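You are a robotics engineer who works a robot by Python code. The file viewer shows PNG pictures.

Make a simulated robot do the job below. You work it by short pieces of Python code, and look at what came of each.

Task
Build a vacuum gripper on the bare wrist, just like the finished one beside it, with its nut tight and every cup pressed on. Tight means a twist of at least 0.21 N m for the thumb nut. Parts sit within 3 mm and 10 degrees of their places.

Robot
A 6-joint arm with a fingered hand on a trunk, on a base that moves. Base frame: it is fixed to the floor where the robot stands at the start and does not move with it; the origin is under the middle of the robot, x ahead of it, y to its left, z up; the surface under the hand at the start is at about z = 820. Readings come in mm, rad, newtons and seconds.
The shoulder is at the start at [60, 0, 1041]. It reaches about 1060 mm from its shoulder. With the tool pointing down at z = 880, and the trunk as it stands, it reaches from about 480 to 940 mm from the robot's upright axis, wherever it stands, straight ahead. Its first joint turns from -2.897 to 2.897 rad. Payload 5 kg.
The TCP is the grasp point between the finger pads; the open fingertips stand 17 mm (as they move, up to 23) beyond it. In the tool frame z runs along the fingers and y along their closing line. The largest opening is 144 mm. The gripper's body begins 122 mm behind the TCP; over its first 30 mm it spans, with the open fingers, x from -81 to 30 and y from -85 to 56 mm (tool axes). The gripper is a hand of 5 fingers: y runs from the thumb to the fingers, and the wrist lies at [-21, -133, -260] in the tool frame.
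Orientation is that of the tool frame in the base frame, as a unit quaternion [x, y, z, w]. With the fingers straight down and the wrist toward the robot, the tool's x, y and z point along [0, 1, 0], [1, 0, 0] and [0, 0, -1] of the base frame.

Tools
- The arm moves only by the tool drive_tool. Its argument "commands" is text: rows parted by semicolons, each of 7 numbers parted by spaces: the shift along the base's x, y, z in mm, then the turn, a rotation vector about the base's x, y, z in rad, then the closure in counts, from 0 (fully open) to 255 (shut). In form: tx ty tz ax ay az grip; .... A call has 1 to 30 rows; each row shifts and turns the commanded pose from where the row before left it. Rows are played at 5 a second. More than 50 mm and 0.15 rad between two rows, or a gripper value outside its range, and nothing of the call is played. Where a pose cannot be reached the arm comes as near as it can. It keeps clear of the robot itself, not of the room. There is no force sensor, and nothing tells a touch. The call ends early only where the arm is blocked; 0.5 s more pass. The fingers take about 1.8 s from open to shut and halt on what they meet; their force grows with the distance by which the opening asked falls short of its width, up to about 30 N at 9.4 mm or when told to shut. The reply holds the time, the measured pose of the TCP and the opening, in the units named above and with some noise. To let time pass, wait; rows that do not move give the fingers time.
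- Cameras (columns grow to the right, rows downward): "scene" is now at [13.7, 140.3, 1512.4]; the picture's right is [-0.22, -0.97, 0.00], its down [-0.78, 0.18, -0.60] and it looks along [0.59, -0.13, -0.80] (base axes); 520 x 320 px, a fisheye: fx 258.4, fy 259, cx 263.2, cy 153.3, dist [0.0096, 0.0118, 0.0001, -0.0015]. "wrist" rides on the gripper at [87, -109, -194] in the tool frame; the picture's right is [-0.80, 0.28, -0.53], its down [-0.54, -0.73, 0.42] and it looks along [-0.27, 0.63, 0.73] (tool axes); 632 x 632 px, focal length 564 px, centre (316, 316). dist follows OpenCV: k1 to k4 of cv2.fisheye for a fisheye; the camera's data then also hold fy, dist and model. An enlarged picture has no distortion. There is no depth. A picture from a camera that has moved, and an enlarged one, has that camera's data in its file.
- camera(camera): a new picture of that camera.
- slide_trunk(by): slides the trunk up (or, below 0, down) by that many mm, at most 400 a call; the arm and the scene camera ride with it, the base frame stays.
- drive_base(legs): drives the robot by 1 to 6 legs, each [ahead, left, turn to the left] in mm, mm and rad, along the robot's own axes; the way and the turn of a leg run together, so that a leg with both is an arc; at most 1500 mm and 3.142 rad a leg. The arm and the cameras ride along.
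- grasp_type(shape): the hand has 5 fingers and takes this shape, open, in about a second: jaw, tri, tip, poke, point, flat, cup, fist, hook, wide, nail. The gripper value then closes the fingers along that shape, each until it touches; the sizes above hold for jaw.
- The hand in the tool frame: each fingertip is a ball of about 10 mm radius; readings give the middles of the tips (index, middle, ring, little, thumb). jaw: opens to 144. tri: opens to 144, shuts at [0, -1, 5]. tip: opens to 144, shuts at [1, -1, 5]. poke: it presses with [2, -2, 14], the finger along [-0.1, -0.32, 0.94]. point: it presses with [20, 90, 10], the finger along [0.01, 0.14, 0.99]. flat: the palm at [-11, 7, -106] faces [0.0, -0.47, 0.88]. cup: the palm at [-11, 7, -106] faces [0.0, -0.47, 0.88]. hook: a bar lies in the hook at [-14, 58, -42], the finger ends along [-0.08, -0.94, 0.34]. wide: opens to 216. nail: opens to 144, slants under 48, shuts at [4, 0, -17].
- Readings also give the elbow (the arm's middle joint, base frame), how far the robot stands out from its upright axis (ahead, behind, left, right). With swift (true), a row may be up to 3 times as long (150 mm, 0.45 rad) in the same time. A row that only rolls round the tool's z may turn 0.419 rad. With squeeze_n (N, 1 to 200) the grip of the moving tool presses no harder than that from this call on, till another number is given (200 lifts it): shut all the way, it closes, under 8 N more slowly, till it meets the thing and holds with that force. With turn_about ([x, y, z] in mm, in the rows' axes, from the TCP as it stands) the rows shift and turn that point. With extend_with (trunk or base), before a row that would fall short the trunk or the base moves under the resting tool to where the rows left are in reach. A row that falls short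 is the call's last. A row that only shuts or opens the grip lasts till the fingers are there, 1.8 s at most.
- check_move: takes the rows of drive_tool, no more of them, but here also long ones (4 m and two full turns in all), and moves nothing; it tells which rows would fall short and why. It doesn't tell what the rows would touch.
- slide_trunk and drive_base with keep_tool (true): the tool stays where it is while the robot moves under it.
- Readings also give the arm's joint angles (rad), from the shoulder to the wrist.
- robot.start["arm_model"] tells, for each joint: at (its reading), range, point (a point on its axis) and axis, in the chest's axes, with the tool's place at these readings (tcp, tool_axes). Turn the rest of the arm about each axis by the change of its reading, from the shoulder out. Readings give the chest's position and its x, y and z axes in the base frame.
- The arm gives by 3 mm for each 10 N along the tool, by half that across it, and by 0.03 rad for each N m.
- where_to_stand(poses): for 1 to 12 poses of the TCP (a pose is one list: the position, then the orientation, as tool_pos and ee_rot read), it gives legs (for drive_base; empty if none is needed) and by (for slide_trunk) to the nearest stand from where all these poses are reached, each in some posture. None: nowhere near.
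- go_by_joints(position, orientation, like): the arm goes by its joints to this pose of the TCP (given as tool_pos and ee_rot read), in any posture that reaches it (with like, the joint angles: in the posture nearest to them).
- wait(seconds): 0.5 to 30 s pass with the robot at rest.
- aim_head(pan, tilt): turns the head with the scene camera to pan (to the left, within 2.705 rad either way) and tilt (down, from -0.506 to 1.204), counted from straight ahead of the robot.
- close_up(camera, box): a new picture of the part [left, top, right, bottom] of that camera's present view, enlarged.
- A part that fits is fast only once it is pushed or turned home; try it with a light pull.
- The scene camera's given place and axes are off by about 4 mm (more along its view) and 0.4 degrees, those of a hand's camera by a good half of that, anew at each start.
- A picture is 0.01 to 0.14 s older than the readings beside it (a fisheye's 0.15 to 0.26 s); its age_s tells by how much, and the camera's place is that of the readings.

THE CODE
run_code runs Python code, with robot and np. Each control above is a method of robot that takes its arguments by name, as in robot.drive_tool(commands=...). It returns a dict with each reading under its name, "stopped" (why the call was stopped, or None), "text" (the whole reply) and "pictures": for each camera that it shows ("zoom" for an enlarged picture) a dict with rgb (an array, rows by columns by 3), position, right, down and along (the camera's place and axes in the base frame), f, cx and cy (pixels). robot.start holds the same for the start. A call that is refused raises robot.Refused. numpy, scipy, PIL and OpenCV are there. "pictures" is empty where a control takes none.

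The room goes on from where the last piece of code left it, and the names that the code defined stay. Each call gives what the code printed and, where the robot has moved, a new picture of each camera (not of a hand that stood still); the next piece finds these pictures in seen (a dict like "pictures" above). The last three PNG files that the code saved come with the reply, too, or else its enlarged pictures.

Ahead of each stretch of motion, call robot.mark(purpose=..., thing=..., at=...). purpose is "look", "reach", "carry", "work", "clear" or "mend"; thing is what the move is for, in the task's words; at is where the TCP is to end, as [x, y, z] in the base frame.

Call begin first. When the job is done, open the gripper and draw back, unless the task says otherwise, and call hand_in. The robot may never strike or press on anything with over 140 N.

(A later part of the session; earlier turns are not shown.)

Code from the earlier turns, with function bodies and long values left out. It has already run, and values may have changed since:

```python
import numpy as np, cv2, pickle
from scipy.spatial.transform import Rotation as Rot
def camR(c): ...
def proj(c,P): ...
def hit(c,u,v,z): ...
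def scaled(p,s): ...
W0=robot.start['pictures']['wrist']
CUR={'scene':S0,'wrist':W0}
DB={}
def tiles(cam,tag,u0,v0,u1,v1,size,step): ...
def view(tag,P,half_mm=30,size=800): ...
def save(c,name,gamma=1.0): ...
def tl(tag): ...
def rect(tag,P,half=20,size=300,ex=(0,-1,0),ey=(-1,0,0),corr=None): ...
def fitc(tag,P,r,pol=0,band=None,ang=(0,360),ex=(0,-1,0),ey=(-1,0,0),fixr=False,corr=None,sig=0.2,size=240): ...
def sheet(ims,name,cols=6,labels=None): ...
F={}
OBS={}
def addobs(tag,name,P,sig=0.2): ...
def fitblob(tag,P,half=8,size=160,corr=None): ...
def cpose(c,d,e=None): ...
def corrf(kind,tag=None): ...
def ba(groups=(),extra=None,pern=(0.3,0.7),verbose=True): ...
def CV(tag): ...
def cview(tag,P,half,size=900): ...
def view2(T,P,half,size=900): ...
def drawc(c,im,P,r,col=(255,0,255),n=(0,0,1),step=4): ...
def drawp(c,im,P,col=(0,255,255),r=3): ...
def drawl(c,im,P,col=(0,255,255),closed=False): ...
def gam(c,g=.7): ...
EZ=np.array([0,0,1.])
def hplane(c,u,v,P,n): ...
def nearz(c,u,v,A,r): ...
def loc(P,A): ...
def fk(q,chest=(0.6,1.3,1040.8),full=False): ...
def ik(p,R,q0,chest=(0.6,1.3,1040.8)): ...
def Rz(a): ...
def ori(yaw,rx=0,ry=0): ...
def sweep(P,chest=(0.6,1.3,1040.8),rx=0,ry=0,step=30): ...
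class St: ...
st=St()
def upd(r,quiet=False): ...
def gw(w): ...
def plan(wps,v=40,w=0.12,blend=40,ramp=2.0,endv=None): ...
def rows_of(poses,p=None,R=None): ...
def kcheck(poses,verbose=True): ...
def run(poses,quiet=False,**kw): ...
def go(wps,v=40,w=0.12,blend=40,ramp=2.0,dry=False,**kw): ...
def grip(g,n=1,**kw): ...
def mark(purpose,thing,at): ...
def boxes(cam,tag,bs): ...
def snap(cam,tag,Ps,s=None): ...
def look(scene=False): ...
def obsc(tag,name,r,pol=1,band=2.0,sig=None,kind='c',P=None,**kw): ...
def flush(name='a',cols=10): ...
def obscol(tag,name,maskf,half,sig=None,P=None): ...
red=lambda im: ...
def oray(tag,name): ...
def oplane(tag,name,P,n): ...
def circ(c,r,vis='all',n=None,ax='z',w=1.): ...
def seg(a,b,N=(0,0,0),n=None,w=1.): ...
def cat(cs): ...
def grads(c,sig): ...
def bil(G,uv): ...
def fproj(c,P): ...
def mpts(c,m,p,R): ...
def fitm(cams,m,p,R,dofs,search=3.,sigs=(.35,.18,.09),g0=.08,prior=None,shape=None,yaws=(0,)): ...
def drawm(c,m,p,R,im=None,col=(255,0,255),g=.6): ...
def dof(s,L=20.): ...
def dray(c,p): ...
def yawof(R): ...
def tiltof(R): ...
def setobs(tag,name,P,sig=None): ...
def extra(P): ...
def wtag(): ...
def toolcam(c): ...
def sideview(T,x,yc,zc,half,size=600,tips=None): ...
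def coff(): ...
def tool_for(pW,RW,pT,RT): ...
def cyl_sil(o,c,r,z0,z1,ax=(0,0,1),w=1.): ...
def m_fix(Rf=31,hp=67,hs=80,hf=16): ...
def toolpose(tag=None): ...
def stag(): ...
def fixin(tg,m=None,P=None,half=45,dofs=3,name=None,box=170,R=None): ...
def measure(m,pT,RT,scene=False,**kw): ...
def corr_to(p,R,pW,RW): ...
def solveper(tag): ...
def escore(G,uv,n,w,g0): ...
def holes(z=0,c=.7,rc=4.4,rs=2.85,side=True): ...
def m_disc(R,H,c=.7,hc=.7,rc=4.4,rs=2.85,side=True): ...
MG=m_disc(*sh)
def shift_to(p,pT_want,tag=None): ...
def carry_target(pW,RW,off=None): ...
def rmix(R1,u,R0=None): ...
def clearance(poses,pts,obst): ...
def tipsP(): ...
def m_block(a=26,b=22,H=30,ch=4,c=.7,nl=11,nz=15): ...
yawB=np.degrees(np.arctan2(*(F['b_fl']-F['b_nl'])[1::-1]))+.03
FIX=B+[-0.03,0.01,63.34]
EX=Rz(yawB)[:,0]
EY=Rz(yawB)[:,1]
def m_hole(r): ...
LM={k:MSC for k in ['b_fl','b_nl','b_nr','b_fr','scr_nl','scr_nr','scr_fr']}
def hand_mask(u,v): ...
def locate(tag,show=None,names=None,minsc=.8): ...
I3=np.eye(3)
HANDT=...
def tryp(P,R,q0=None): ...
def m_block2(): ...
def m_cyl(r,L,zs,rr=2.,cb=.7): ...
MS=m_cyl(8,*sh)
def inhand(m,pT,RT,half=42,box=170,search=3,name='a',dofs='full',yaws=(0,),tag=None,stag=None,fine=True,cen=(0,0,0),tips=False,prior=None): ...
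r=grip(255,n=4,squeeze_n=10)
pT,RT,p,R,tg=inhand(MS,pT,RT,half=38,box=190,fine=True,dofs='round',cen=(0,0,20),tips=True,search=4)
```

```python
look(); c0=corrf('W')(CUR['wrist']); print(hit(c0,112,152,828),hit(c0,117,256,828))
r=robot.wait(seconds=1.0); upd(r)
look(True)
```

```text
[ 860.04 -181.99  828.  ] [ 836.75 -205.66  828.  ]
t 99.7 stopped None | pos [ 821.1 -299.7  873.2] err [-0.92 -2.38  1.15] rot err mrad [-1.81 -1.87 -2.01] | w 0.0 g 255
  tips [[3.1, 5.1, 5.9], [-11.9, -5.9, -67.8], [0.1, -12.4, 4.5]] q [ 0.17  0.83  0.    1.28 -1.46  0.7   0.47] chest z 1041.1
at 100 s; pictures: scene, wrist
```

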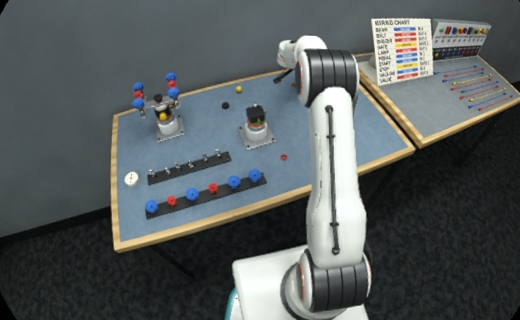

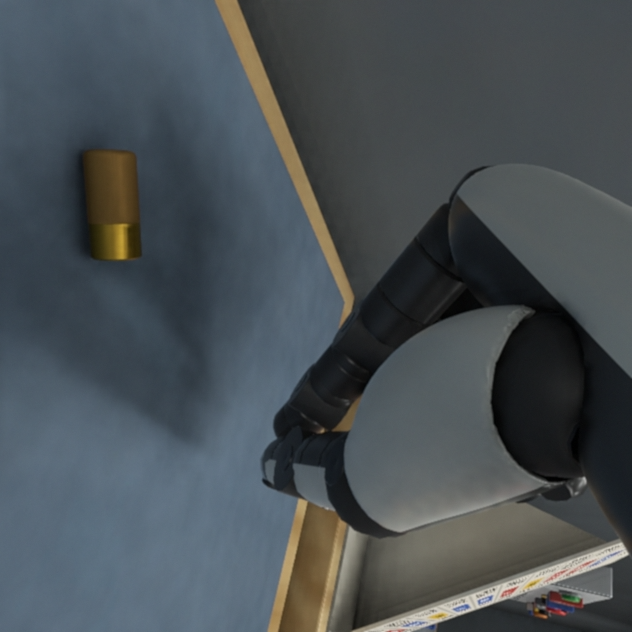

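```python
def axframe(z,up=(0,0,1.)):
    z=np.array(z,float); z/=np.linalg.norm(z); x=np.cross(up,z); x/=np.linalg.norm(x); return np.array([x,np.cross(z,x),z]).T
tg=wtag(); P0=np.array([836.3,-206,828.1]); Rs=axframe([.7,.712,0]); snap('wrist',tg,[P0+Rs[:,2]*17],130)
c=cview(tg,P0+Rs[:,2]*17,26,800)
q,Rs,sh,sc=fitm([c],lambda L,zs:m_cyl(8,L,zs),P0,Rs,dof('xyc'),shape=[34.5,11.5],search=4); print(q,Rs[:,2],sh,sc)
save(drawm(c,m_cyl(8,*sh),q,Rs),'a')
_=inhand(MG,np.array([2,-1,-8.5]),toolpose('W22')[1].T@Rz(13.4),half=40,tag='W22',name=None)
for be in (0,-10):
  for rho in (0,15,30,45,60,75):
    Rm=Rot.from_rotvec(-EY*np.radians(rho)).as_matrix()@ori(yawB-180,0,be); print(be,rho,Rm[:,2],*tryp(FIX-48*EY+[0,0,32]+Rm[:,2]*10,Rm,np.array([0,.3,0,1.8,-.5,1.7,2.5])))
```

```text
[ 835.95 -205.97  828.1 ] [0.68 0.73 0.  ] [34.37 11.71] 1.502249437109386
W22 tool [762.2   14.75 817.14] | part [761.47  17.16 826.55] yaw 13.46 axis [-0.  0.  1.] score 1.25 | in tool [ 3.18 -0.14 -9.2 ] turned deg [-0.12 -0.08 -0.07]
0 0 [ 0.  0. -1.] [-0.03  0.81  0.    1.05 -1.03  2.47  2.08] True 0.39 low 923 -11.0 206.2
0 15 [ 0.26  0.03 -0.97] [-0.02  0.57  0.    1.39 -0.65  1.9   2.43] True 0.57 low 926 -11.0 217.4
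0 30 [ 0.5   0.06 -0.87] [-0.    0.36  0.    1.68 -0.43  1.44  2.61] True 0.39 low 915 -3.5 231.0
0 45 [ 0.7   0.09 -0.71] [ 0.01  0.19  0.    1.95 -0.25  1.01  2.71] True 0.29 low 903 5.0 240.9
0 60 [ 0.86  0.11 -0.5 ] [ 0.04  0.07  0.    2.18 -0.01  0.57  2.72] True 0.28 low 893 11.6 245.5
0 75 [ 0.96  0.12 -0.26] [0.06 0.02 0.   2.39 0.93 0.16 1.98] True 0.18 low 880 6.6 248.6
-10 0 [-0.02  0.17 -0.98] [ 0.03  0.84  0.    1.02 -0.98  2.55  1.9 ] True 0.31 low 923 -8.6 226.7
-10 15 [ 0.23  0.2  -0.95] [ 0.05  0.59  0.    1.36 -0.57  1.95  2.24] True 0.77 low 924 -4.8 239.0
-10 30 [ 0.47  0.23 -0.85] [ 0.07  0.38  0.    1.65 -0.32  1.5   2.36] True 0.64 low 914 3.5 246.3
-10 45 [ 0.67  0.26 -0.7 ] [ 0.1   0.21  0.    1.92 -0.08  1.08  2.39] True 0.62 low 903 12.1 253.0
-10 60 [ 0.82  0.28 -0.49] [0.14 0.09 0.   2.16 0.26 0.69 2.24] True 0.41 low 892 18.8 258.4
-10 75 [ 0.92  0.29 -0.25] [0.18 0.05 0.   2.35 1.06 0.41 1.53] True 0.21 low 880 14.1 261.9
at 102 s; pictures: a.png
```

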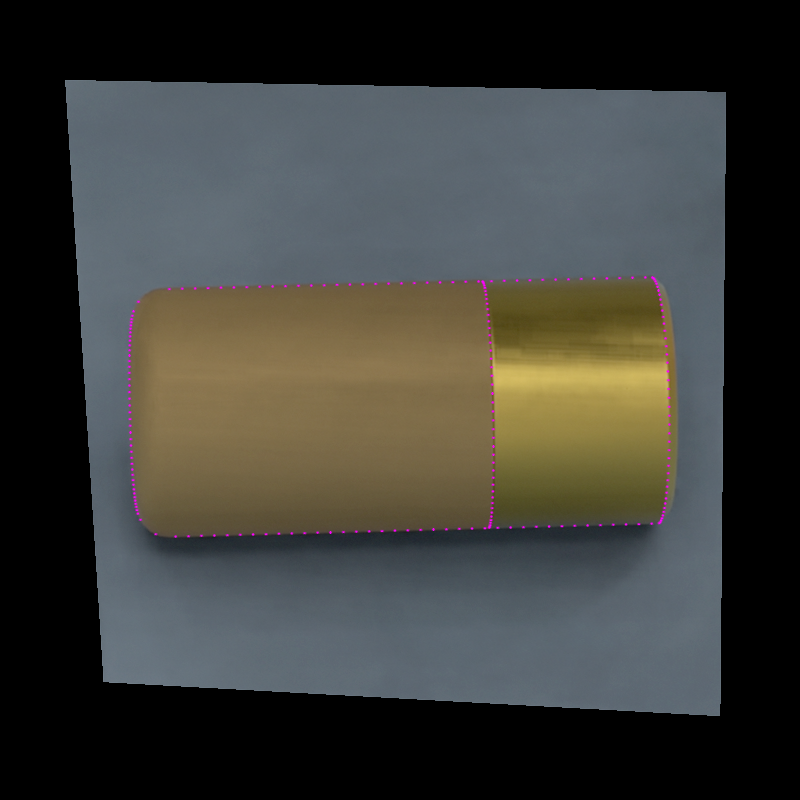

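```python
MS=m_cyl(8,34.4,11.7); qs=q.copy()
ya=np.degrees(np.arctan2(Rs[1,2],Rs[0,2]))-90
Rg=ori(ya,0,-2); G=qs+Rs[:,2]*21
gp=G-Rg@[3.8,-1.5,-12.5]
mark('mend','brass silencer',gp)
r=robot.grasp_type(shape='nail'); st.g=0; upd(r,True)
off=np.array([1.5,1.8,-1.])
wp=[(gp+off+[-5,-20,65],rmix(Rg,.85),gw(30)),(gp+off+[0,0,26],Rg,gw(27))]
poses=plan(wp,v=[25,16],w=.14,blend=25); kcheck(poses)
poses=[(a,b,gw(27)) for a,b,g in poses]
r=run(poses,squeeze_n=200); print(r['fingertips'])
pT,RT,p,R,tg=inhand(MS,Rg.T@(qs-st.p),Rg.T@Rs,half=38,box=170,fine=True,dofs='lat',cen=(0,0,18),tips=True,search=4); print('grip point',pT+RT@[0,0,21])
```

```text
rows 11 min joint margin 1.04 max dq 0.11 unreached 0 end q [ 0.16  0.89  0.    1.1  -0.81  0.81  0.74]
t 105.8 stopped None | pos [ 847.3 -194.8  842.4] err [-2.69 -1.86  1.66] rot err mrad [-1.68  3.62 -0.71] | w 25.9 g 207
  tips [[4.3, 22.8, -15.9], [-11.6, -6.3, -66.9], [3.4, -24.7, -18.2]] q [ 0.16  0.89  0.    1.1  -0.8   0.81  0.73] chest z 1041.1
[[4.3, 22.8, -15.9], [-11.6, -6.3, -66.9], [-34.9, -9.7, -77.9], [-52.1, -12.1, -87.9], [3.4, -24.7, -18.2]]
W42 tool [ 847.3  -193.41  842.41] | part [ 834.51 -204.23  827.79] yaw 136.96 axis [0.68 0.73 0.  ] score 1.02 | in tool [-16.12  -1.9   15.2 ] turned deg [-0. -0. -0.]
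grip point [ 4.86 -1.9  14.46]
at 106 s; pictures: scene, wrist, a.png
```

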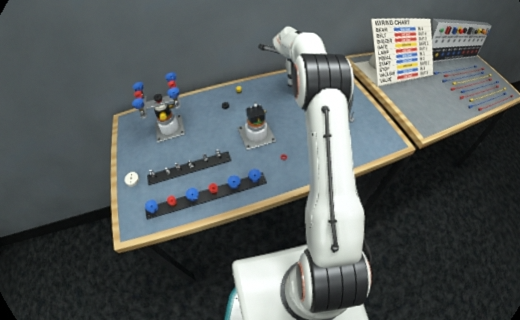

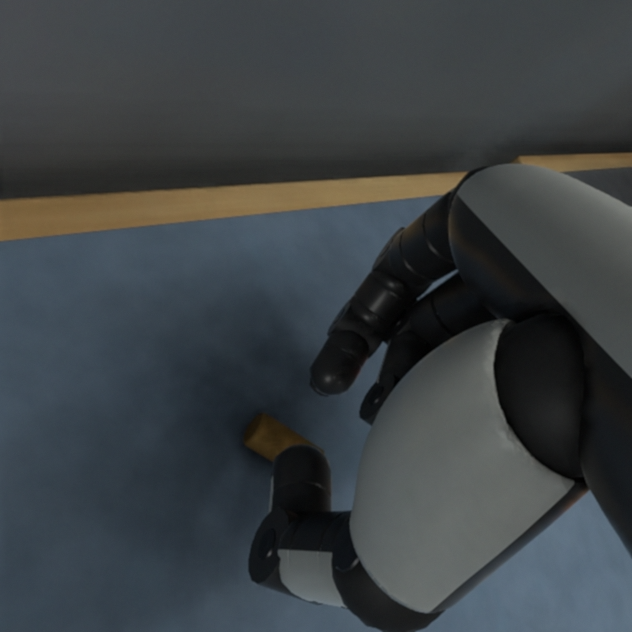

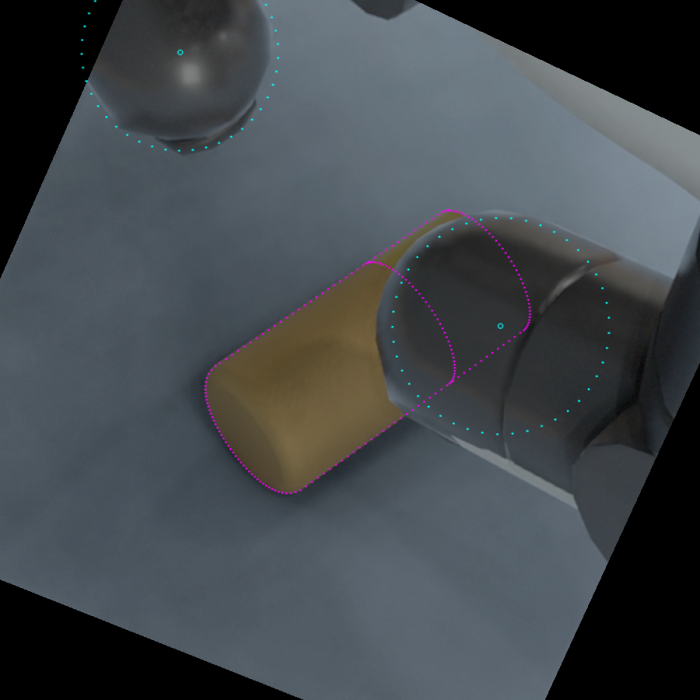

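```python
cp=shift_to(p+R[:,2]*21,[3.8,-0.3,-12.3]); print(cp-st.cp)
r=go([(cp+[0,0,8],None,None),(cp+[0,0,-0.3],None,None)],v=[12,5],blend=4)
pT,RT,p,R,tg=inhand(MS,np.array([3.8,-.3,-12.3])-RT[:,2]*21,RT,half=38,box=170,fine=False,dofs='lat',cen=(0,0,18),tips=True,search=3); print('grip point',pT+RT@[0,0,21])
```

```text
[ -1.15   1.27 -26.78]
t 107.1 stopped None | pos [ 847.9 -193.5  814.5] err [-0.94 -1.83  0.84] rot err mrad [-1.68  3.62 -0.71] | w 25.7 g 207
  tips [[4.3, 22.8, -15.9], [-11.6, -6.3, -66.9], [2.4, -25.1, -17.6]] q [ 0.16  0.92  0.    1.12 -0.82  0.77  0.79] chest z 1041.1
W43 tool [ 847.22 -193.6   813.5 ] | part [ 834.68 -205.88  825.78] yaw 137.00 axis [ 0.68  0.73 -0.  ] score 1.32 | in tool [-17.98  -0.84 -11.61] turned deg [-0.  0. -0.]
grip point [  3.01  -0.84 -12.35]
at 107 s; pictures: scene, wrist, a.png
```

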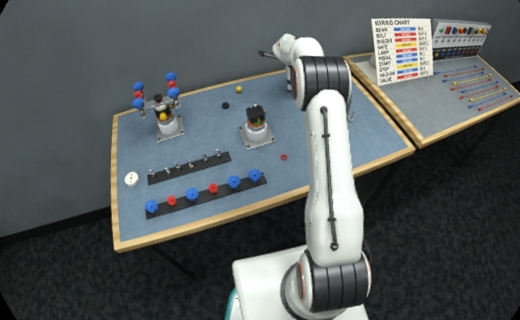

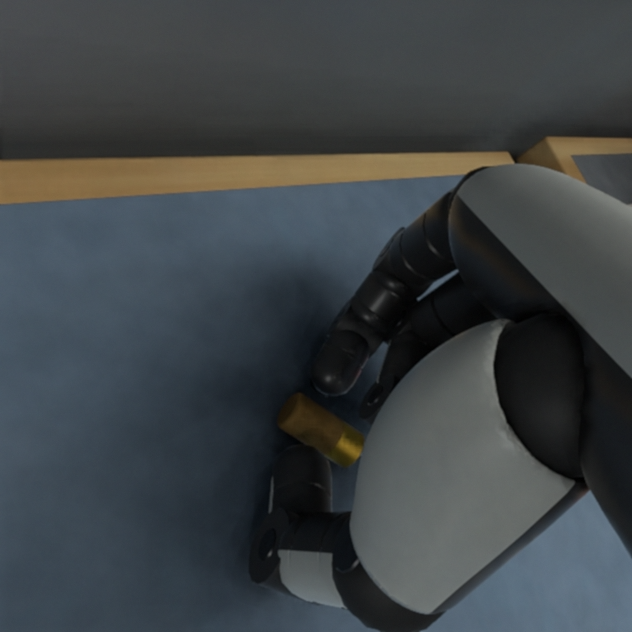

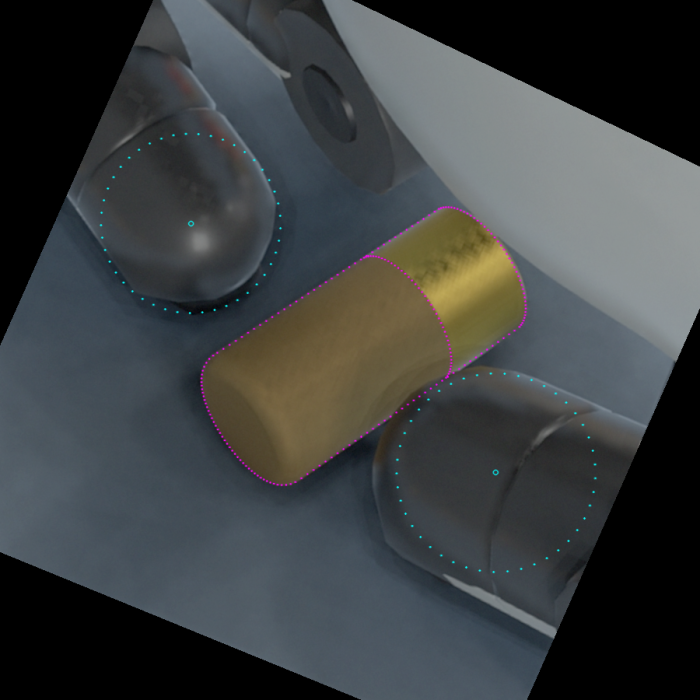

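```python
r=grip(255,squeeze_n=8)
mark('carry','brass silencer',FIX-47*EY+[0,0,25])
r=run([(st.cp,st.cR,255)]+plan([(st.cp+[0,0,28],None,None)],v=8))
pT,RT,p,R,tg=inhand(MS,pT,RT,half=32,box=150,fine=True,dofs='round',cen=(0,0,18),tips=True,search=3); print('grip point',pT+RT@[0,0,21],RT[:,2])
```

```text
t 108.6 stopped None | pos [ 846.9 -193.1  814.3] err [-1.94 -1.43  0.64] rot err mrad [ 0.15  4.41 -0.74] | w 12.1 g 255
  tips [[4.4, 15.0, -17.2], [-12.4, -6.3, -76.0], [2.9, -16.6, -17.9]] q [ 0.16  0.92  0.    1.12 -0.82  0.77  0.79] chest z 1041.0
t 110.3 stopped None | pos [ 846.  -193.7  841.5] err [-2.84 -2.03 -0.16] rot err mrad [-0.85  1.8   1.14] | w 11.8 g 255
  tips [[4.4, 15.0, -17.2], [-12.0, -3.1, -83.0], [2.9, -16.6, -17.9]] q [ 0.16  0.88  0.    1.11 -0.8   0.81  0.74] chest z 1041.1
W44 tool [ 846.52 -193.33  842.45] | part [ 835.74 -206.63  854.7 ] yaw 139.29 axis [0.65 0.76 0.02] score 1.10 | in tool [-17.51   1.15 -11.63] turned deg [-0.08  1.39 -2.29]
grip point [  3.44   0.31 -12.87] [ 1.   -0.04 -0.06]
at 110 s; pictures: scene, wrist, a.png
```

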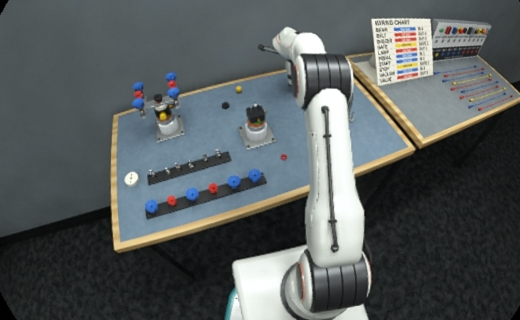

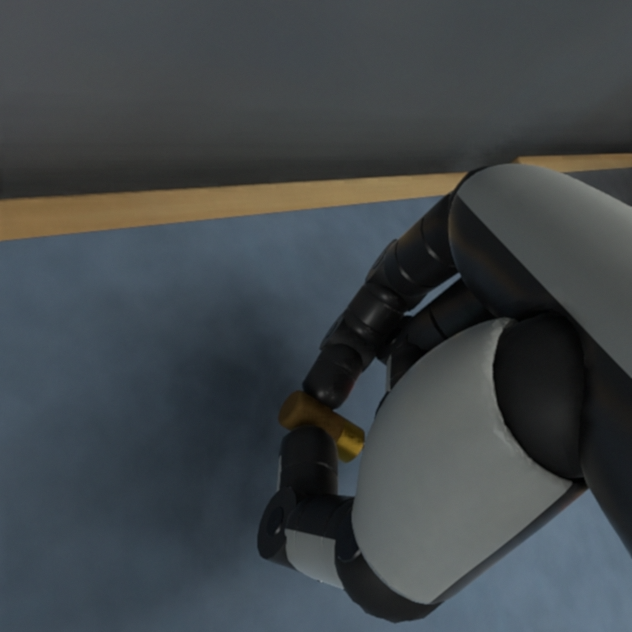

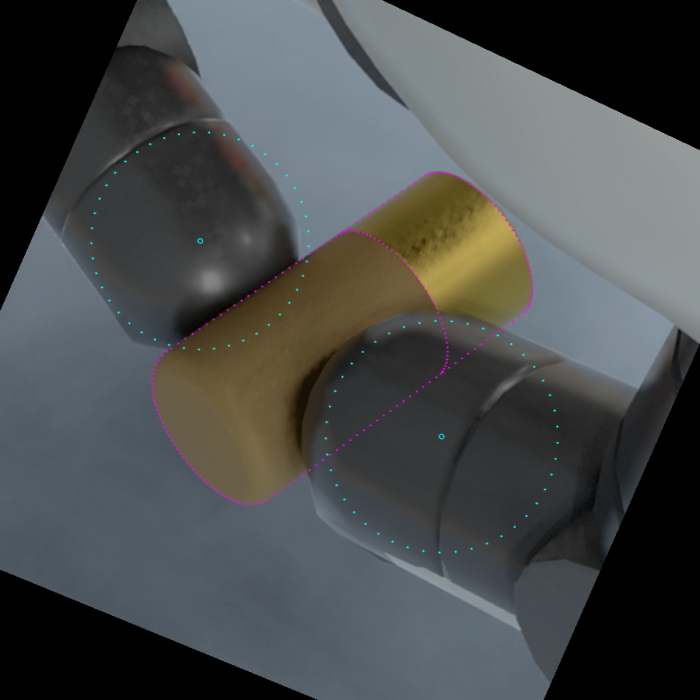

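```python
def aim_axis(R0,aT,aW):
    """least turn of R0 that lays the tool direction aT along aW"""
    a=R0@aT; v=np.cross(a,aW); return Rot.from_rotvec(v/max(np.linalg.norm(v),1e-9)*np.arctan2(np.linalg.norm(v),a@aW)).as_matrix()@R0
BLK=FIX+[0.3,0.2,32.0]
Rm=aim_axis(Rot.from_rotvec(-EY*np.radians(48)).as_matrix()@ori(yawB-180),RT[:,2],-EY)
hole=BLK-(36+14)*EY
cp=hole-Rm@pT+[1,1,-.5]
wp=[([800,-170,915],rmix(Rm,.25),None),(cp-45*EY+[15,0,15],rmix(Rm,.92),None),(cp,Rm,None)]
poses=plan(wp,v=[25,28,12],w=.13,blend=[50,25],ramp=2.5); kcheck(poses)
OB_B=[(*(FIX+s*15*EY)[:2],3,959) for s in(-1,1)]+[(FIX[0],FIX[1],4,973),(FIX[0],FIX[1],33,938),(FIX[0],FIX[1],38,875)]
OB_FR=[(626,-271,90,858)]
print(clearance(poses,HANDT+tipsP(),OB_B+OB_FR))
r=run(poses); r=robot.wait(seconds=0.5); upd(r,True)
pT,RT,p,R,tg=measure(MS,pT,RT,half=32,box=150,dofs='round',cen=(0,0,18),show='b'); print('hole end',(p-BLK)@np.array([EX,EY,EZ]).T,'axis',R[:,2]@np.array([EX,EY,EZ]).T)
```

```text
rows 24 min joint margin 0.45 max dq 0.10 unreached 0 end q [ 0.1   0.19  0.    1.96 -0.1   0.96  2.56]
(np.float64(8.2), 'row', 23, 'obst', 3, 'pt', (-36, 0, -55, 11))
t 115.5 stopped None | pos [632.7 -36.3 915.2] err [-0.68 -1.73  1.32] rot err mrad [-4.75  1.   -4.14] | w 11.8 g 255
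  tips [[4.4, 15.0, -17.2], [-12.0, -3.1, -83.0], [2.9, -16.6, -17.9]] q [ 0.1   0.19  0.    1.96 -0.11  0.96  2.55] chest z 1041.2
W45 located by ['b_fr'] per [-1.07  0.8  -0.24 -1.32 -1.71  0.21] chi2 8.0
W45 tool [633.56 -34.59 916.12] | part [621.73 -19.17 924.29] yaw 7.36 axis [ 0.13 -0.99 -0.  ] score 1.22 | in tool [-17.46   1.11 -11.75] turned deg [-0.01 -0.23  0.06]
hole end [  1.22 -49.21   1.8 ] axis [ 0. -1. -0.]
at 116 s; pictures: scene, wrist, b.png, a.png
```

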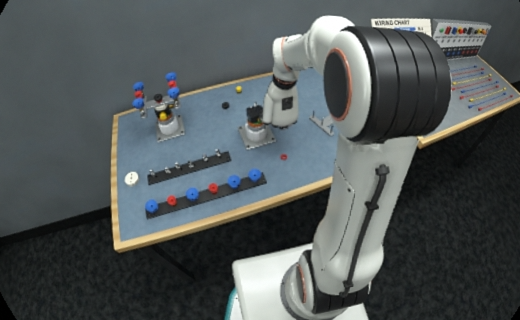

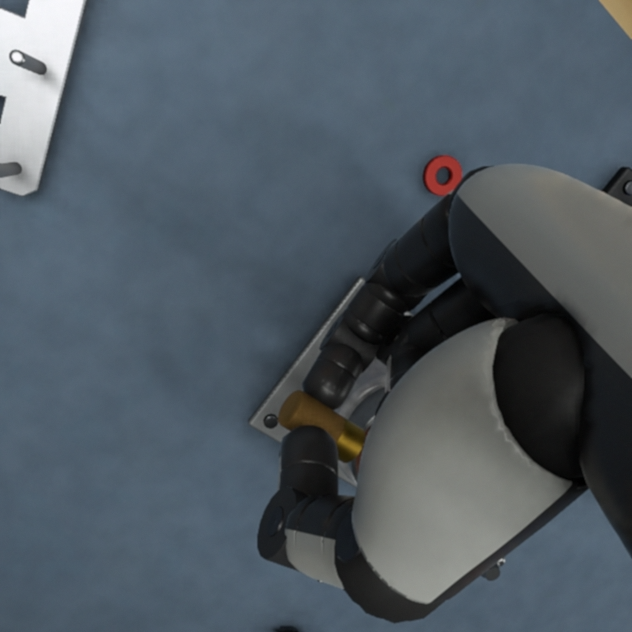

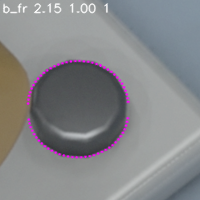

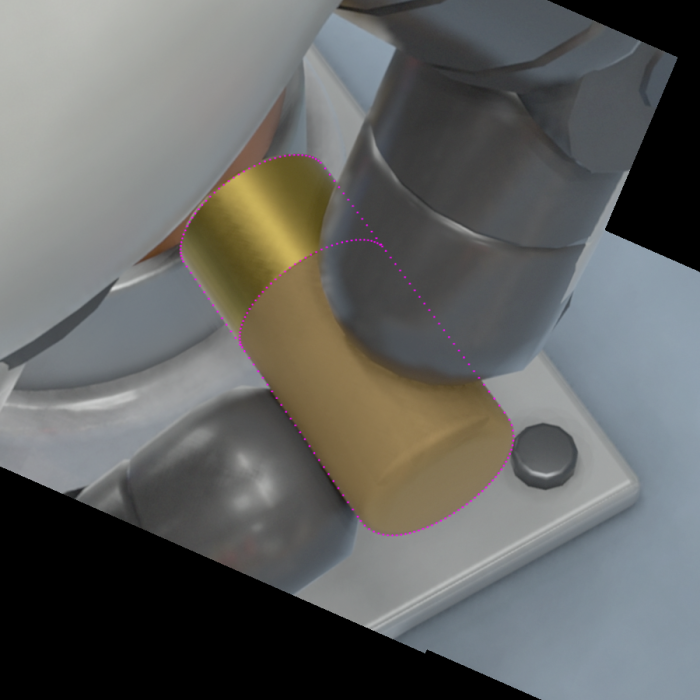

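```python
look(True); sg=stag(); snap('scene',sg,[BLK-35*EY]); locate(sg,names=['b_fl','b_nl','b_nr'])
boxes('wrist',tg,[(443,175),(495,572),(25,60),(20,170)])
c=cview(sg,BLK-35*EY,45,700); im=drawm(c,MS,p,R)
ims=[im]
# washer
def m_wash(R_=11,H=4,rh=4.4,c=.7): return cat([circ([0,0,-c],R_,n=120),circ([0,0,-H+c],R_,'near',n=100,w=.5),circ([0,0,-c],rh,n=64),circ([0,0,0],rh+c,n=48,w=.4),circ([0,0,0],R_-c,n=100,w=.4)])
cs=[cview('W1',F['wash'],15,500),cview('S0',F['wash'],15,200)]
pw,_,sh,sc=fitm(cs,m_wash,F['wash']+[0,0,2],I3,dof('xyz'),shape=[11,4],search=1); print(pw,F['wash'],sh,sc); MW=m_wash(*sh)
c=cview(tg,pw,15,500); q,_,_,sc=fitm([c],MW,pw,I3,dof('xy'),search=3); print(q-pw,sc); ims.append(cv2.resize(drawm(c,MW,q,I3),(700,700)))
F['washt']=pw; setobs(tg,'washt',q); setobs('W1','washt',pw); solveper(tg)
c=cview(tg,FIX+[0,0,75],25,700); im=gam(c)
for P_,r_ in [(FIX+[0,0,81.5],3),(FIX+15*EY+[0,0,68.5],1.3),(FIX-15*EY+[0,0,68.5],1.3)]: drawc(c,im,P_,r_,step=15)
ims.append(im); sheet([cv2.resize(i,(600,600),interpolation=cv2.INTER_AREA) for i in ims],'a')
pT,RT,p,R,_=inhand(MS,pT,RT,half=32,tag=tg,dofs='round',cen=(0,0,18),name=None); EE=np.array([EX,EY,EZ]); print('hole end',EE@(p-BLK),'axis',EE@R[:,2])
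```

```text
S8 located by ['b_fl', 'b_nl', 'b_nr'] per [-0.01  0.01 -0.01  0.01 -0.05  0.05] chi2 0.8
[495.44 -38.37 824.52] [495.48 -38.4  822.69] [11.03  4.48] 1.3502726585095572
[-0.53  0.52  0.  ] 1.3918034506127797
W45 located by ['b_fr', 'washt'] per [-1.27  0.78  0.42 -1.52 -1.87 -2.22] chi2 14.3
W45 tool [633.71 -34.43 915.5 ] | part [621.84 -19.03 923.69] yaw 7.40 axis [ 0.13 -0.99 -0.  ] score 1.22 | in tool [-17.47   1.08 -11.78] turned deg [-0.   -0.1   0.07]
hole end [  1.35 -49.08   1.2 ] axis [ 0. -1. -0.]
at 116 s; pictures: a.png
```

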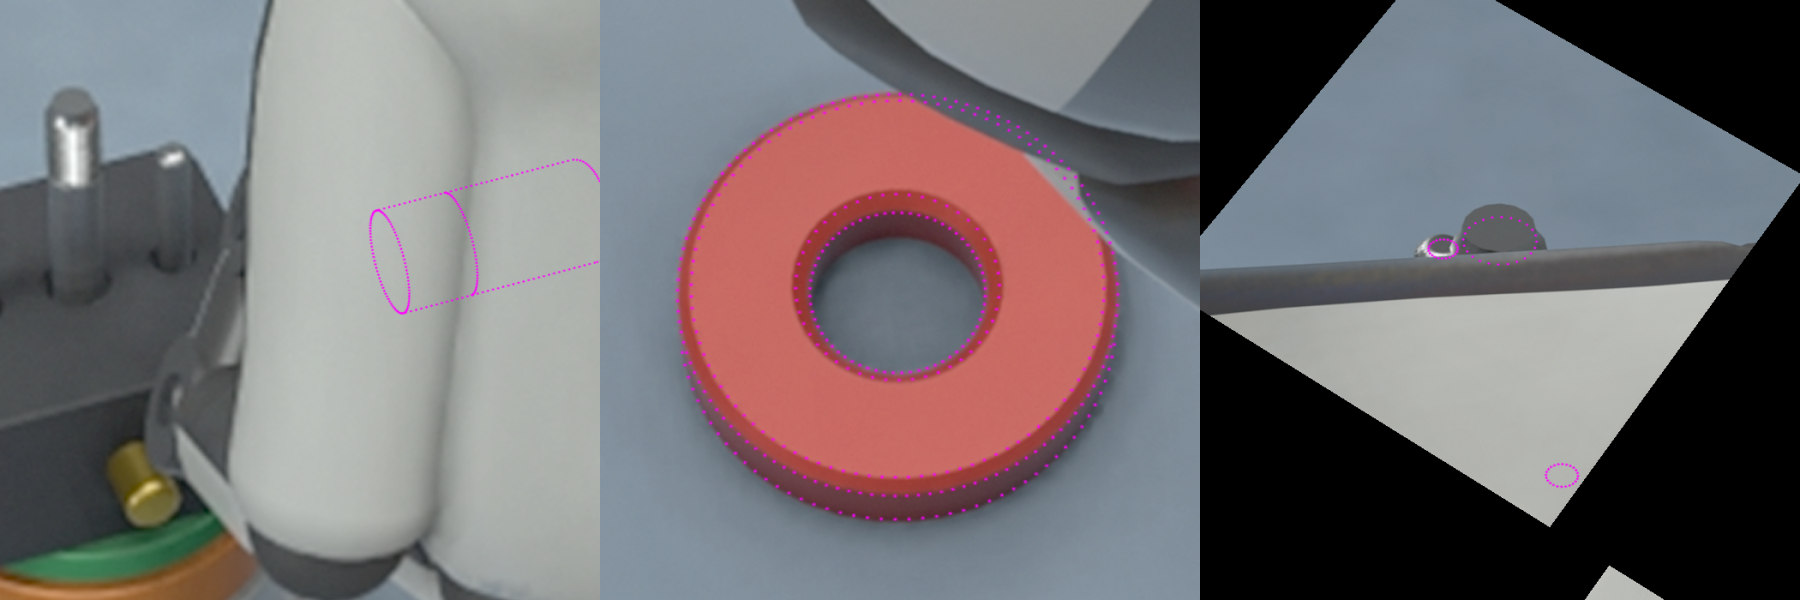

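```python
def m_tops(hs,hp): return cat([circ([0,0,hs],3.0,n=48),circ([0,15,hp],1.3,n=30),circ([0,-15,hp],1.3,n=30)])
cs=[cview('W28',FIX+[0,0,75],25,800),cview('W1',FIX+[0,0,75],25,700)]
_,_,sh,sc=fitm(cs,m_tops,FIX,Rz(yawB),np.array(dof('xy'))*.2,shape=[82.5,69],search=0,sigs=(.5,.25,.1)); print(sh,sc)
sheet([cv2.resize(drawm(c,m_tops(*sh),FIX,Rz(yawB)),(500,500)) for c in cs],'b')
F['stud_t']=FIX+[0,0,sh[0]]; F['pin_l']=FIX+15*EY+[0,0,sh[1]]; F['pin_r']=FIX-15*EY+[0,0,sh[1]]
LM['washt']=MW
cp=st.cp+(BLK-38*EY-p); print(cp-st.cp)
r=go([(cp,None,None)],v=5)
pT,RT,p,R,tg=measure(MS,pT,RT,half=32,box=150,dofs='round',cen=(0,0,18),name=None); print('hole end',EE@(p-BLK),'axis',EE@R[:,2])
```

```text
[83.33 69.75] 1.125987214442157
[-2.75 10.82 -1.2 ]
t 117.3 stopped None | pos [629.  -24.1 916. ] err [-1.63 -0.35  3.32] rot err mrad [-2.44 -0.9   1.43] | w 11.8 g 255
  tips [[4.4, 15.0, -17.2], [-12.0, -3.1, -83.0], [2.9, -16.6, -17.9]] q [ 0.08  0.18  0.    1.97 -0.11  0.96  2.58] chest z 1041.2
W46 located by ['b_fr'] per [-0.07  0.17 -0.04 -0.28 -0.11 -0.01] chi2 0.2
W46 tool [630.58 -21.83 913.63] | part [618.69  -6.44 922.12] yaw 6.72 axis [ 0.13 -0.99 -0.01] score 1.24 | in tool [-17.45   0.94 -12.03] turned deg [-0.   -0.53  0.33]
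hole end [ -0.18 -36.2   -0.37] axis [ 0.   -1.   -0.01]
at 117 s; pictures: scene, wrist, b.png
```

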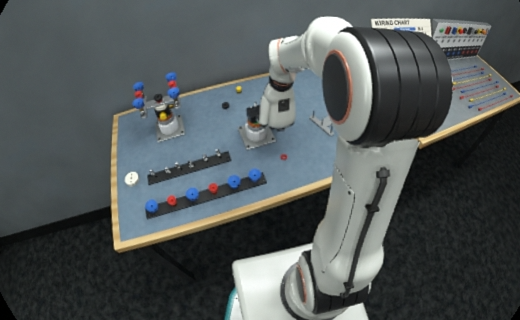

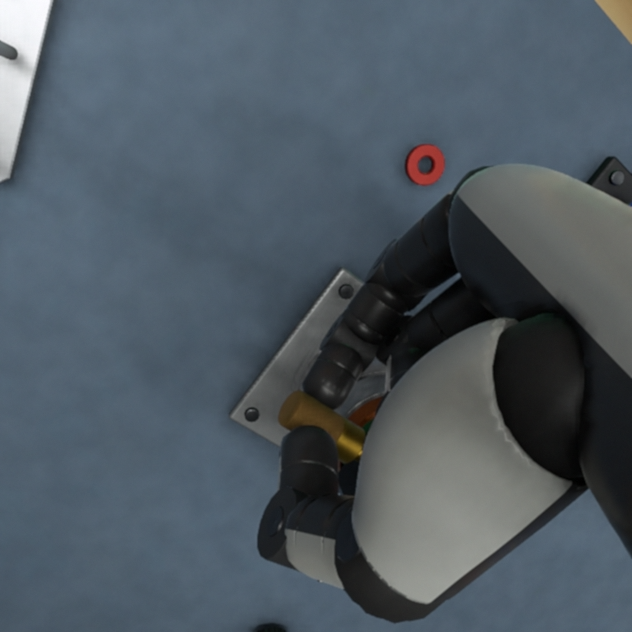

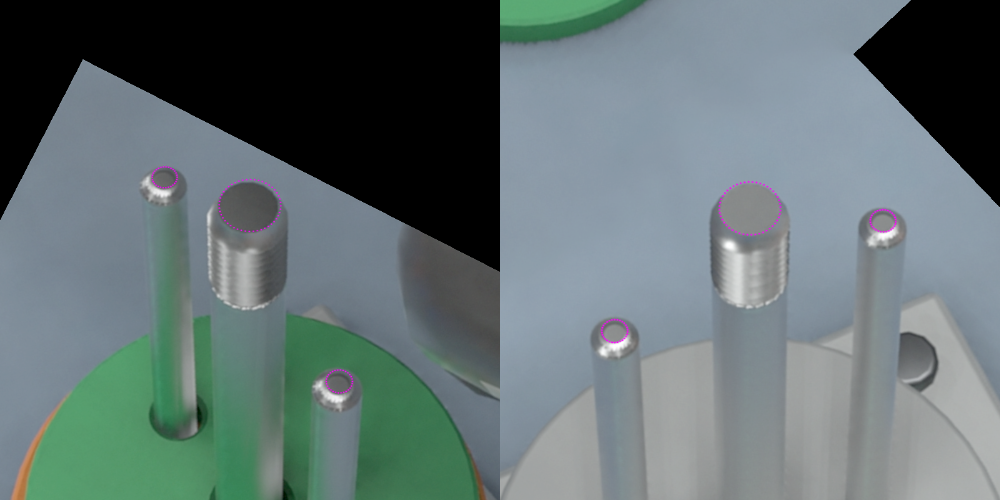

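```python
HM=np.array([(632,140),(455,170),(385,250),(345,320),(345,440),(330,500),(255,520),(250,570),(330,632),(450,600),(600,490),(632,632)],np.float32)
src=open('lib4.py').read()
def locate(tag,show=None,names=None,minsc=.8):
    cam=dict(W='wrist',S='scene')[tag[0]]; c0=CUR[cam]; H,W=c0['rgb'].shape[:2]; f=corrf(tag[0]); vis=[]
    for k in [k for k in OBS if k[0]==tag and k[1] in LM]: del OBS[k]
    for k in names or LM:
        u,v=proj(f(c0),F[k])[0]; d=(F[k]-c0['position'])@c0['along']; hf=np.abs(LM[k][0][:,:2]).max()+4.5
        if d<50 or not(9<u<W-9 and 9<v<H-9) or (cam=='wrist' and hand_mask(u,v)): continue
        have=[p for p in DB.get(tag,[]) if p['f']>(1800 if cam=='wrist' else 1200) and np.all(np.abs(proj(f(p),F[k])[0]-p['rgb'].shape[0]/2)<p['rgb'].shape[0]/2-(hf+1)*p['f']/d)]
        if not have: snap(cam,tag,[F[k]])
        c=view2([f(p) for p in DB[tag]],F[k],hf,int(hf*22))
        Pm,_,_,sc=fitm([c],LM[k],F[k],np.eye(3),[list(c['right'])+[0,0,0],list(c['down'])+[0,0,0]],search=3,sigs=(.3,.15))
        uv,n,w=mpts(c,LM[k],Pm,np.eye(3)); G=grads(c,2.); s=bil(G,uv); a=np.linalg.norm(s[:,:3]*n[:,:1]+s[:,3:]*n[:,1:],axis=1); b=np.linalg.norm(s[:,:3]*n[:,1:]-s[:,3:]*n[:,:1],axis=1)
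        frac=((a>.025)&(a>1.5*b))[w>.7].mean(); ok=frac>minsc
        im=cv2.resize(drawm(c,LM[k],Pm,np.eye(3)),(160,160)); cv2.putText(im,'%s %.2f %.2f %d'%(k,sc,frac,ok),(2,12),0,.4,(255,255,255),1,cv2.LINE_AA); vis.append(im)
        if ok:
            cc=f(c0); dd=Pm-cc['position']; OBS[(tag,k)]=(camR(cc).T@(dd/np.linalg.norm(dd)),0.25 if tag[0]=='S' else 0.08)
    if show and vis: sheet(vis,show,8)
    return solveper(tag)
locate(tg,show='b')
pT,RT,p,R,_=inhand(MS,pT,RT,half=32,tag=tg,dofs='round',cen=(0,0,18),name=None); print('hole end',EE@(p-BLK),'axis',EE@R[:,2])
```

```text
W46 located by ['b_nr', 'b_fr', 'washt'] per [-0.15 -0.17 -1.03 -0.24 -0.07 -3.27] chi2 13.9
W46 tool [630.19 -22.32 914.47] | part [618.19  -7.03 923.18] yaw 6.72 axis [ 0.14 -0.99 -0.02] score 1.24 | in tool [-17.41   0.8  -12.23] turned deg [-0.   -0.19  0.13]
hole end [ -0.74 -36.72   0.69] axis [ 0.01 -1.   -0.02]
at 117 s; pictures: b.png
```

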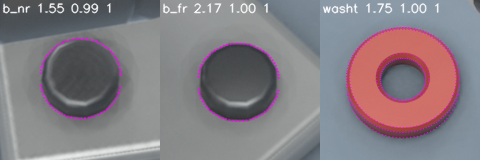

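```python
mark('work','brass silencer',st.cp+14*EY)
p1=st.cp+0.5*EX+[0,0,-0.4]
r=run([(p1,st.cR,255)]+[(p1+EY*d,st.cR,255) for d in (1,2.5,4,5.5,7)])
pT0=pT.copy()
pT,RT,p,R,tg=measure(MS,pT,RT,half=32,box=150,dofs='round',cen=(0,0,18)); print('hole end',EE@(p-BLK),'axis',EE@R[:,2],'slip',pT-pT0)
```

```text
t 119.0 stopped None | pos [628.5 -18.4 914.6] err [-1.74 -1.66  2.32] rot err mrad [-2.44 -0.9   1.43] | w 11.8 g 255
  tips [[4.4, 15.0, -17.2], [-12.0, -3.1, -83.0], [2.9, -16.6, -17.9]] q [ 0.07  0.18  0.    1.98 -0.11  0.95  2.6 ] chest z 1041.1
W47 located by ['b_nr', 'b_fr', 'washt'] per [-0.47  0.19 -0.41 -0.51 -0.76 -0.7 ] chi2 4.6
W47 tool [629.17 -15.89 914.23] | part [617.9   -0.62 921.75] yaw 7.69 axis [ 0.11 -0.99  0.02] score 1.23 | in tool [-17.22   1.18 -10.9 ] turned deg [ 0.06  2.81 -0.59]
hole end [ -0.22 -30.31  -0.74] axis [-0.02 -1.    0.02] slip [0.19 0.38 1.33]
at 119 s; pictures: scene, wrist, a.png
```

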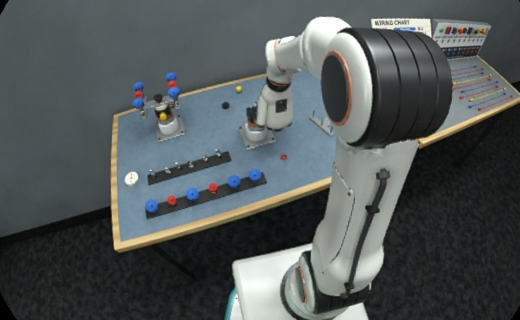

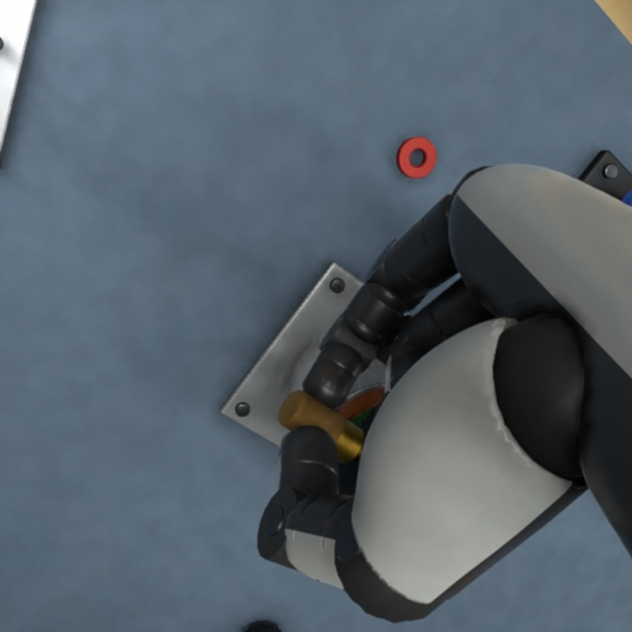

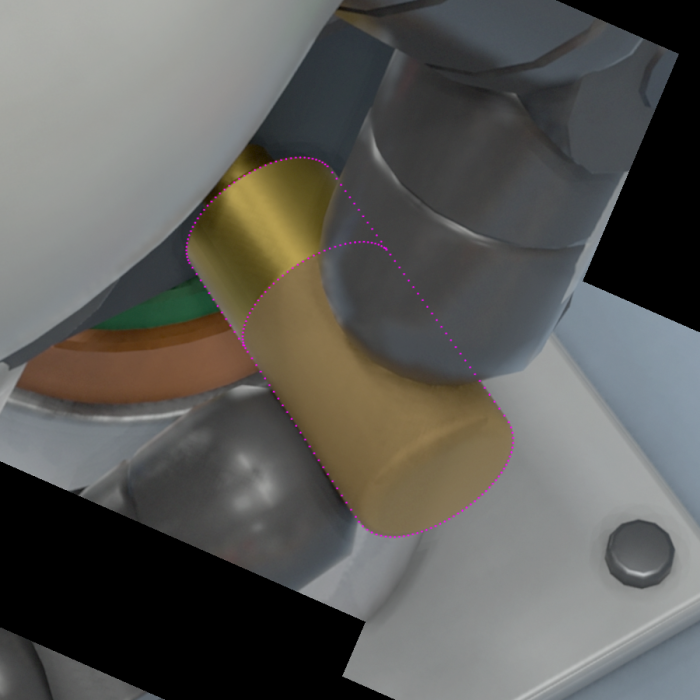

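```python
p1=st.cp+0.3*EX+[0,0,-0.4]
r=run([(p1,st.cR,255)]+[(p1+EY*d,st.cR,255) for d in (1.5,3,4.5,6,7.5)],squeeze_n=14)
pT0=pT.copy()
pT,RT,p,R,tg=measure(MS,pT,RT,half=32,box=150,dofs='round',cen=(0,0,18),search=5); print('hole end',EE@(p-BLK),'axis',EE@R[:,2],'slip',pT-pT0, 'cmd-tool',EE@(st.cp-toolpose(tg)[0]))
```

```text
t 120.5 stopped None | pos [627.8 -11.  914.2] err [-1.78 -1.74  2.32] rot err mrad [-2.92 -1.55  2.79] | w 3.8 g 255
  tips [[5.0, 13.0, -14.8], [-12.0, -2.4, -83.7], [4.6, -13.0, -18.5]] q [ 0.05  0.18  0.    1.98 -0.11  0.95  2.62] chest z 1041.1
W48 located by ['b_nr', 'b_fr', 'washt'] per [ 0.53  0.25 -1.01 -0.54  0.84 -1.51] chi2 7.1
W48 tool [629.45  -9.88 913.2 ] | part [617.57   4.56 920.85] yaw 7.07 axis [ 0.15 -0.99 -0.03] score 0.99 | in tool [-16.49   1.52 -11.57] turned deg [-0.12 -3.91  0.4 ]
hole end [  0.11 -25.14  -1.64] axis [ 0.03 -1.   -0.03] slip [ 0.73  0.33 -0.67] cmd-tool [ 0.21  0.6  -1.32]
at 121 s; pictures: scene, wrist, a.png
```

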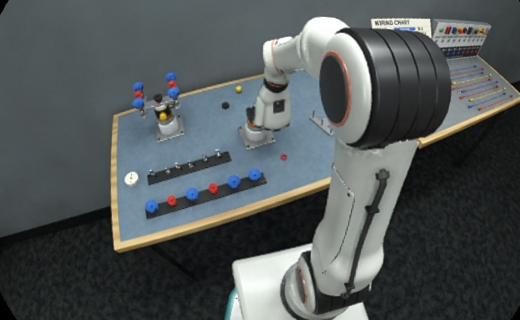

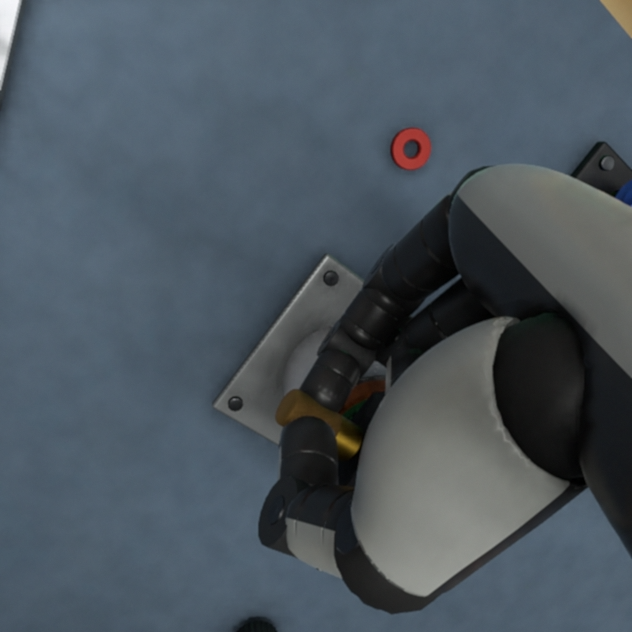

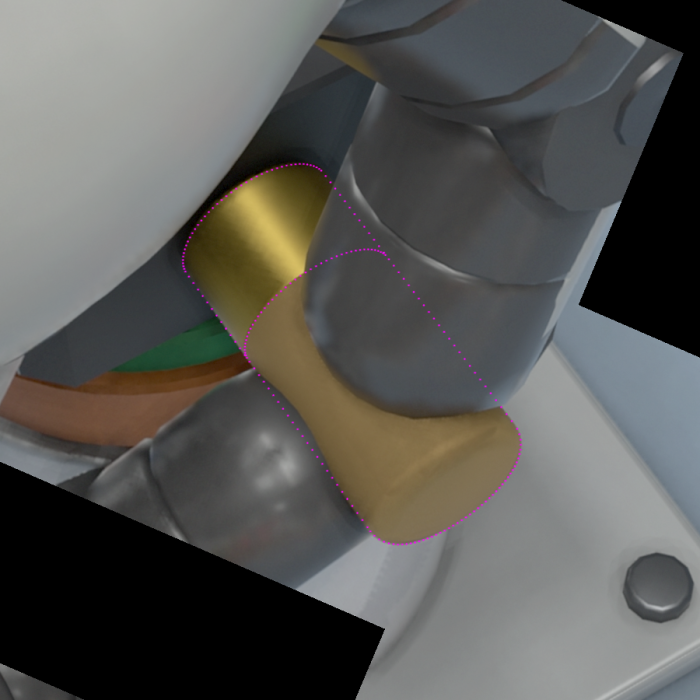

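```python
p1=st.cp.copy()
r=run([(p1+EY*1,st.cR,255),(p1+EY*1,st.cR,255)])
r=run([(p1-EY*d,st.cR,255) for d in (0,1.5,3,4.5,6)],squeeze_n=4)
pT0=pT.copy()
pT,RT,p,R,tg=measure(MS,pT-[2,0,0],RT,half=32,box=150,dofs='round',cen=(0,0,18),search=5); print('hole end',EE@(p-BLK),'axis',EE@R[:,2],'slip',pT-pT0, 'cmd-tool',EE@(st.cp-toolpose(tg)[0]))
```

```text
t 121.0 stopped None | pos [627.8 -11.  914.2] err [-1.65 -2.73  2.32] rot err mrad [-6.23 -2.4  -0.37] | w 4.0 g 255
  tips [[5.0, 13.0, -14.8], [-12.0, -2.4, -83.7], [4.6, -13.0, -18.5]] q [ 0.05  0.18  0.    1.98 -0.11  0.94  2.62] chest z 1041.1
t 122.5 stopped None | pos [628.7 -14.5 913.9] err [-1.64  0.71  2.02] rot err mrad [-3.87 -0.87 -2.29] | w 4.8 g 255
  tips [[4.6, 12.5, -16.3], [-11.6, -4.3, -81.1], [2.8, -15.3, -18.4]] q [ 0.06  0.18  0.    1.98 -0.11  0.95  2.6 ] chest z 1041.1
W49 located by ['b_nr', 'b_fr', 'washt'] per [-0.96  0.08 -0.21 -0.3  -1.48 -0.57] chi2 5.2
W49 tool [629.18 -12.95 913.57] | part [617.87   3.66 921.58] yaw 8.20 axis [ 0.14 -0.99 -0.  ] score 1.02 | in tool [-18.57   0.77 -11.06] turned deg [ 0.03  1.29 -0.77]
hole end [  0.3  -26.07  -0.92] axis [ 0.02 -1.   -0.  ] slip [-2.08 -0.74  0.51] cmd-tool [ 0.86 -2.39 -1.69]
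at 122 s; pictures: scene, wrist, a.png
```

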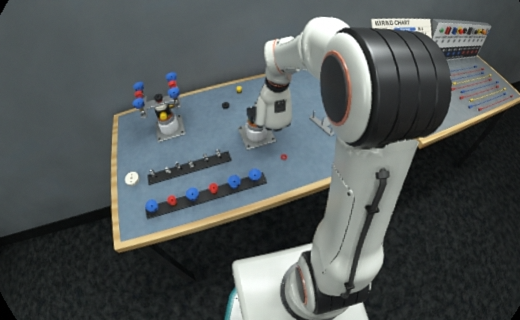

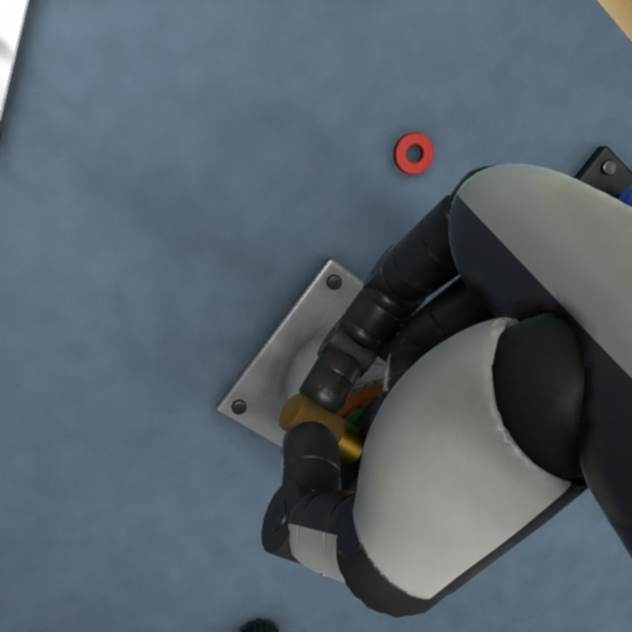

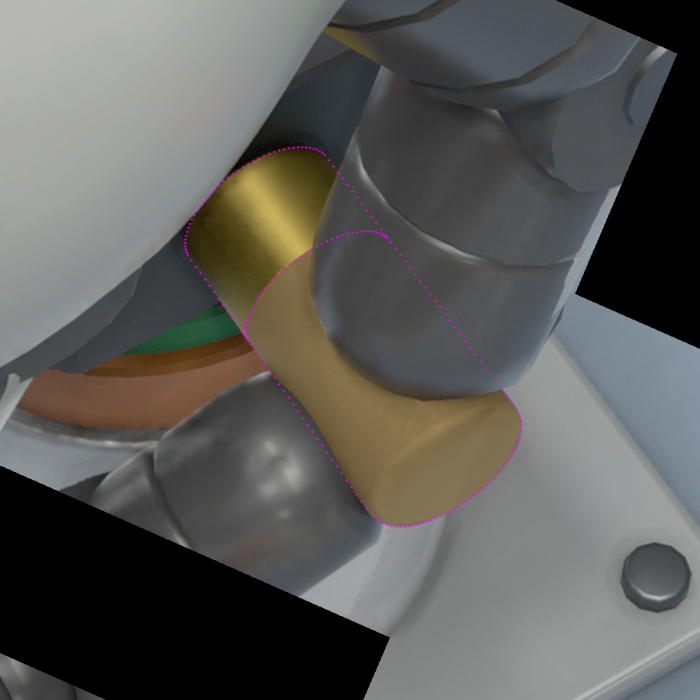

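```python
c=cview('S0',[430,250,1360],110,800); im=gam(c,.5); drawc(c,im,W0['position'],30,n=W0['position']-c['position']); drawp(c,im,W0['position']); save(im,'a')
mark('clear','brass silencer',st.cp-35*EY+[0,0,30])
r=run([(st.cp+2*EY,st.cR,gw(28))],squeeze_n=200)
r=go([(st.cp-22*EY+st.cR@[0,0,-8],None,None),(st.cp-40*EY+[-5,0,50],None,None)],v=[12,20],blend=12)
look(True); sg=stag(); snap('scene',sg,[BLK-25*EY]); locate(sg,names=['b_fl','b_nl','b_nr'])
c=cview(sg,BLK-20*EY,50,600); save(drawm(c,MS,BLK-26*EY,axframe(-EY)),'b')
```

```text
t 123.2 stopped None | pos [628.5 -14.6 914.2] err [-1.59 -1.37  2.32] rot err mrad [-3.87 -0.87 -2.29] | w 7.7 g 205
  tips [[3.6, 14.0, -15.1], [-11.6, -4.3, -81.1], [2.9, -16.8, -18.5]] q [ 0.06  0.18  0.    1.98 -0.11  0.95  2.61] chest z 1041.1
t 125.0 stopped None | pos [629.4 -54.3 963.3] err [-0.77 -1.39  1.42] rot err mrad [-1.15  1.66  5.32] | w 28.9 g 205
  tips [[3.9, 24.5, -15.8], [-12.1, -4.9, -66.6], [3.1, -26.1, -18.8]] q [ 0.14  0.13  0.    1.91 -0.15  1.11  2.48] chest z 1041.1
S9 located by ['b_fl', 'b_nl', 'b_nr'] per [-0.03  0.01 -0.01 -0.01 -0.13  0.02] chi2 0.3
at 125 s; pictures: scene, wrist, a.png, b.png
```

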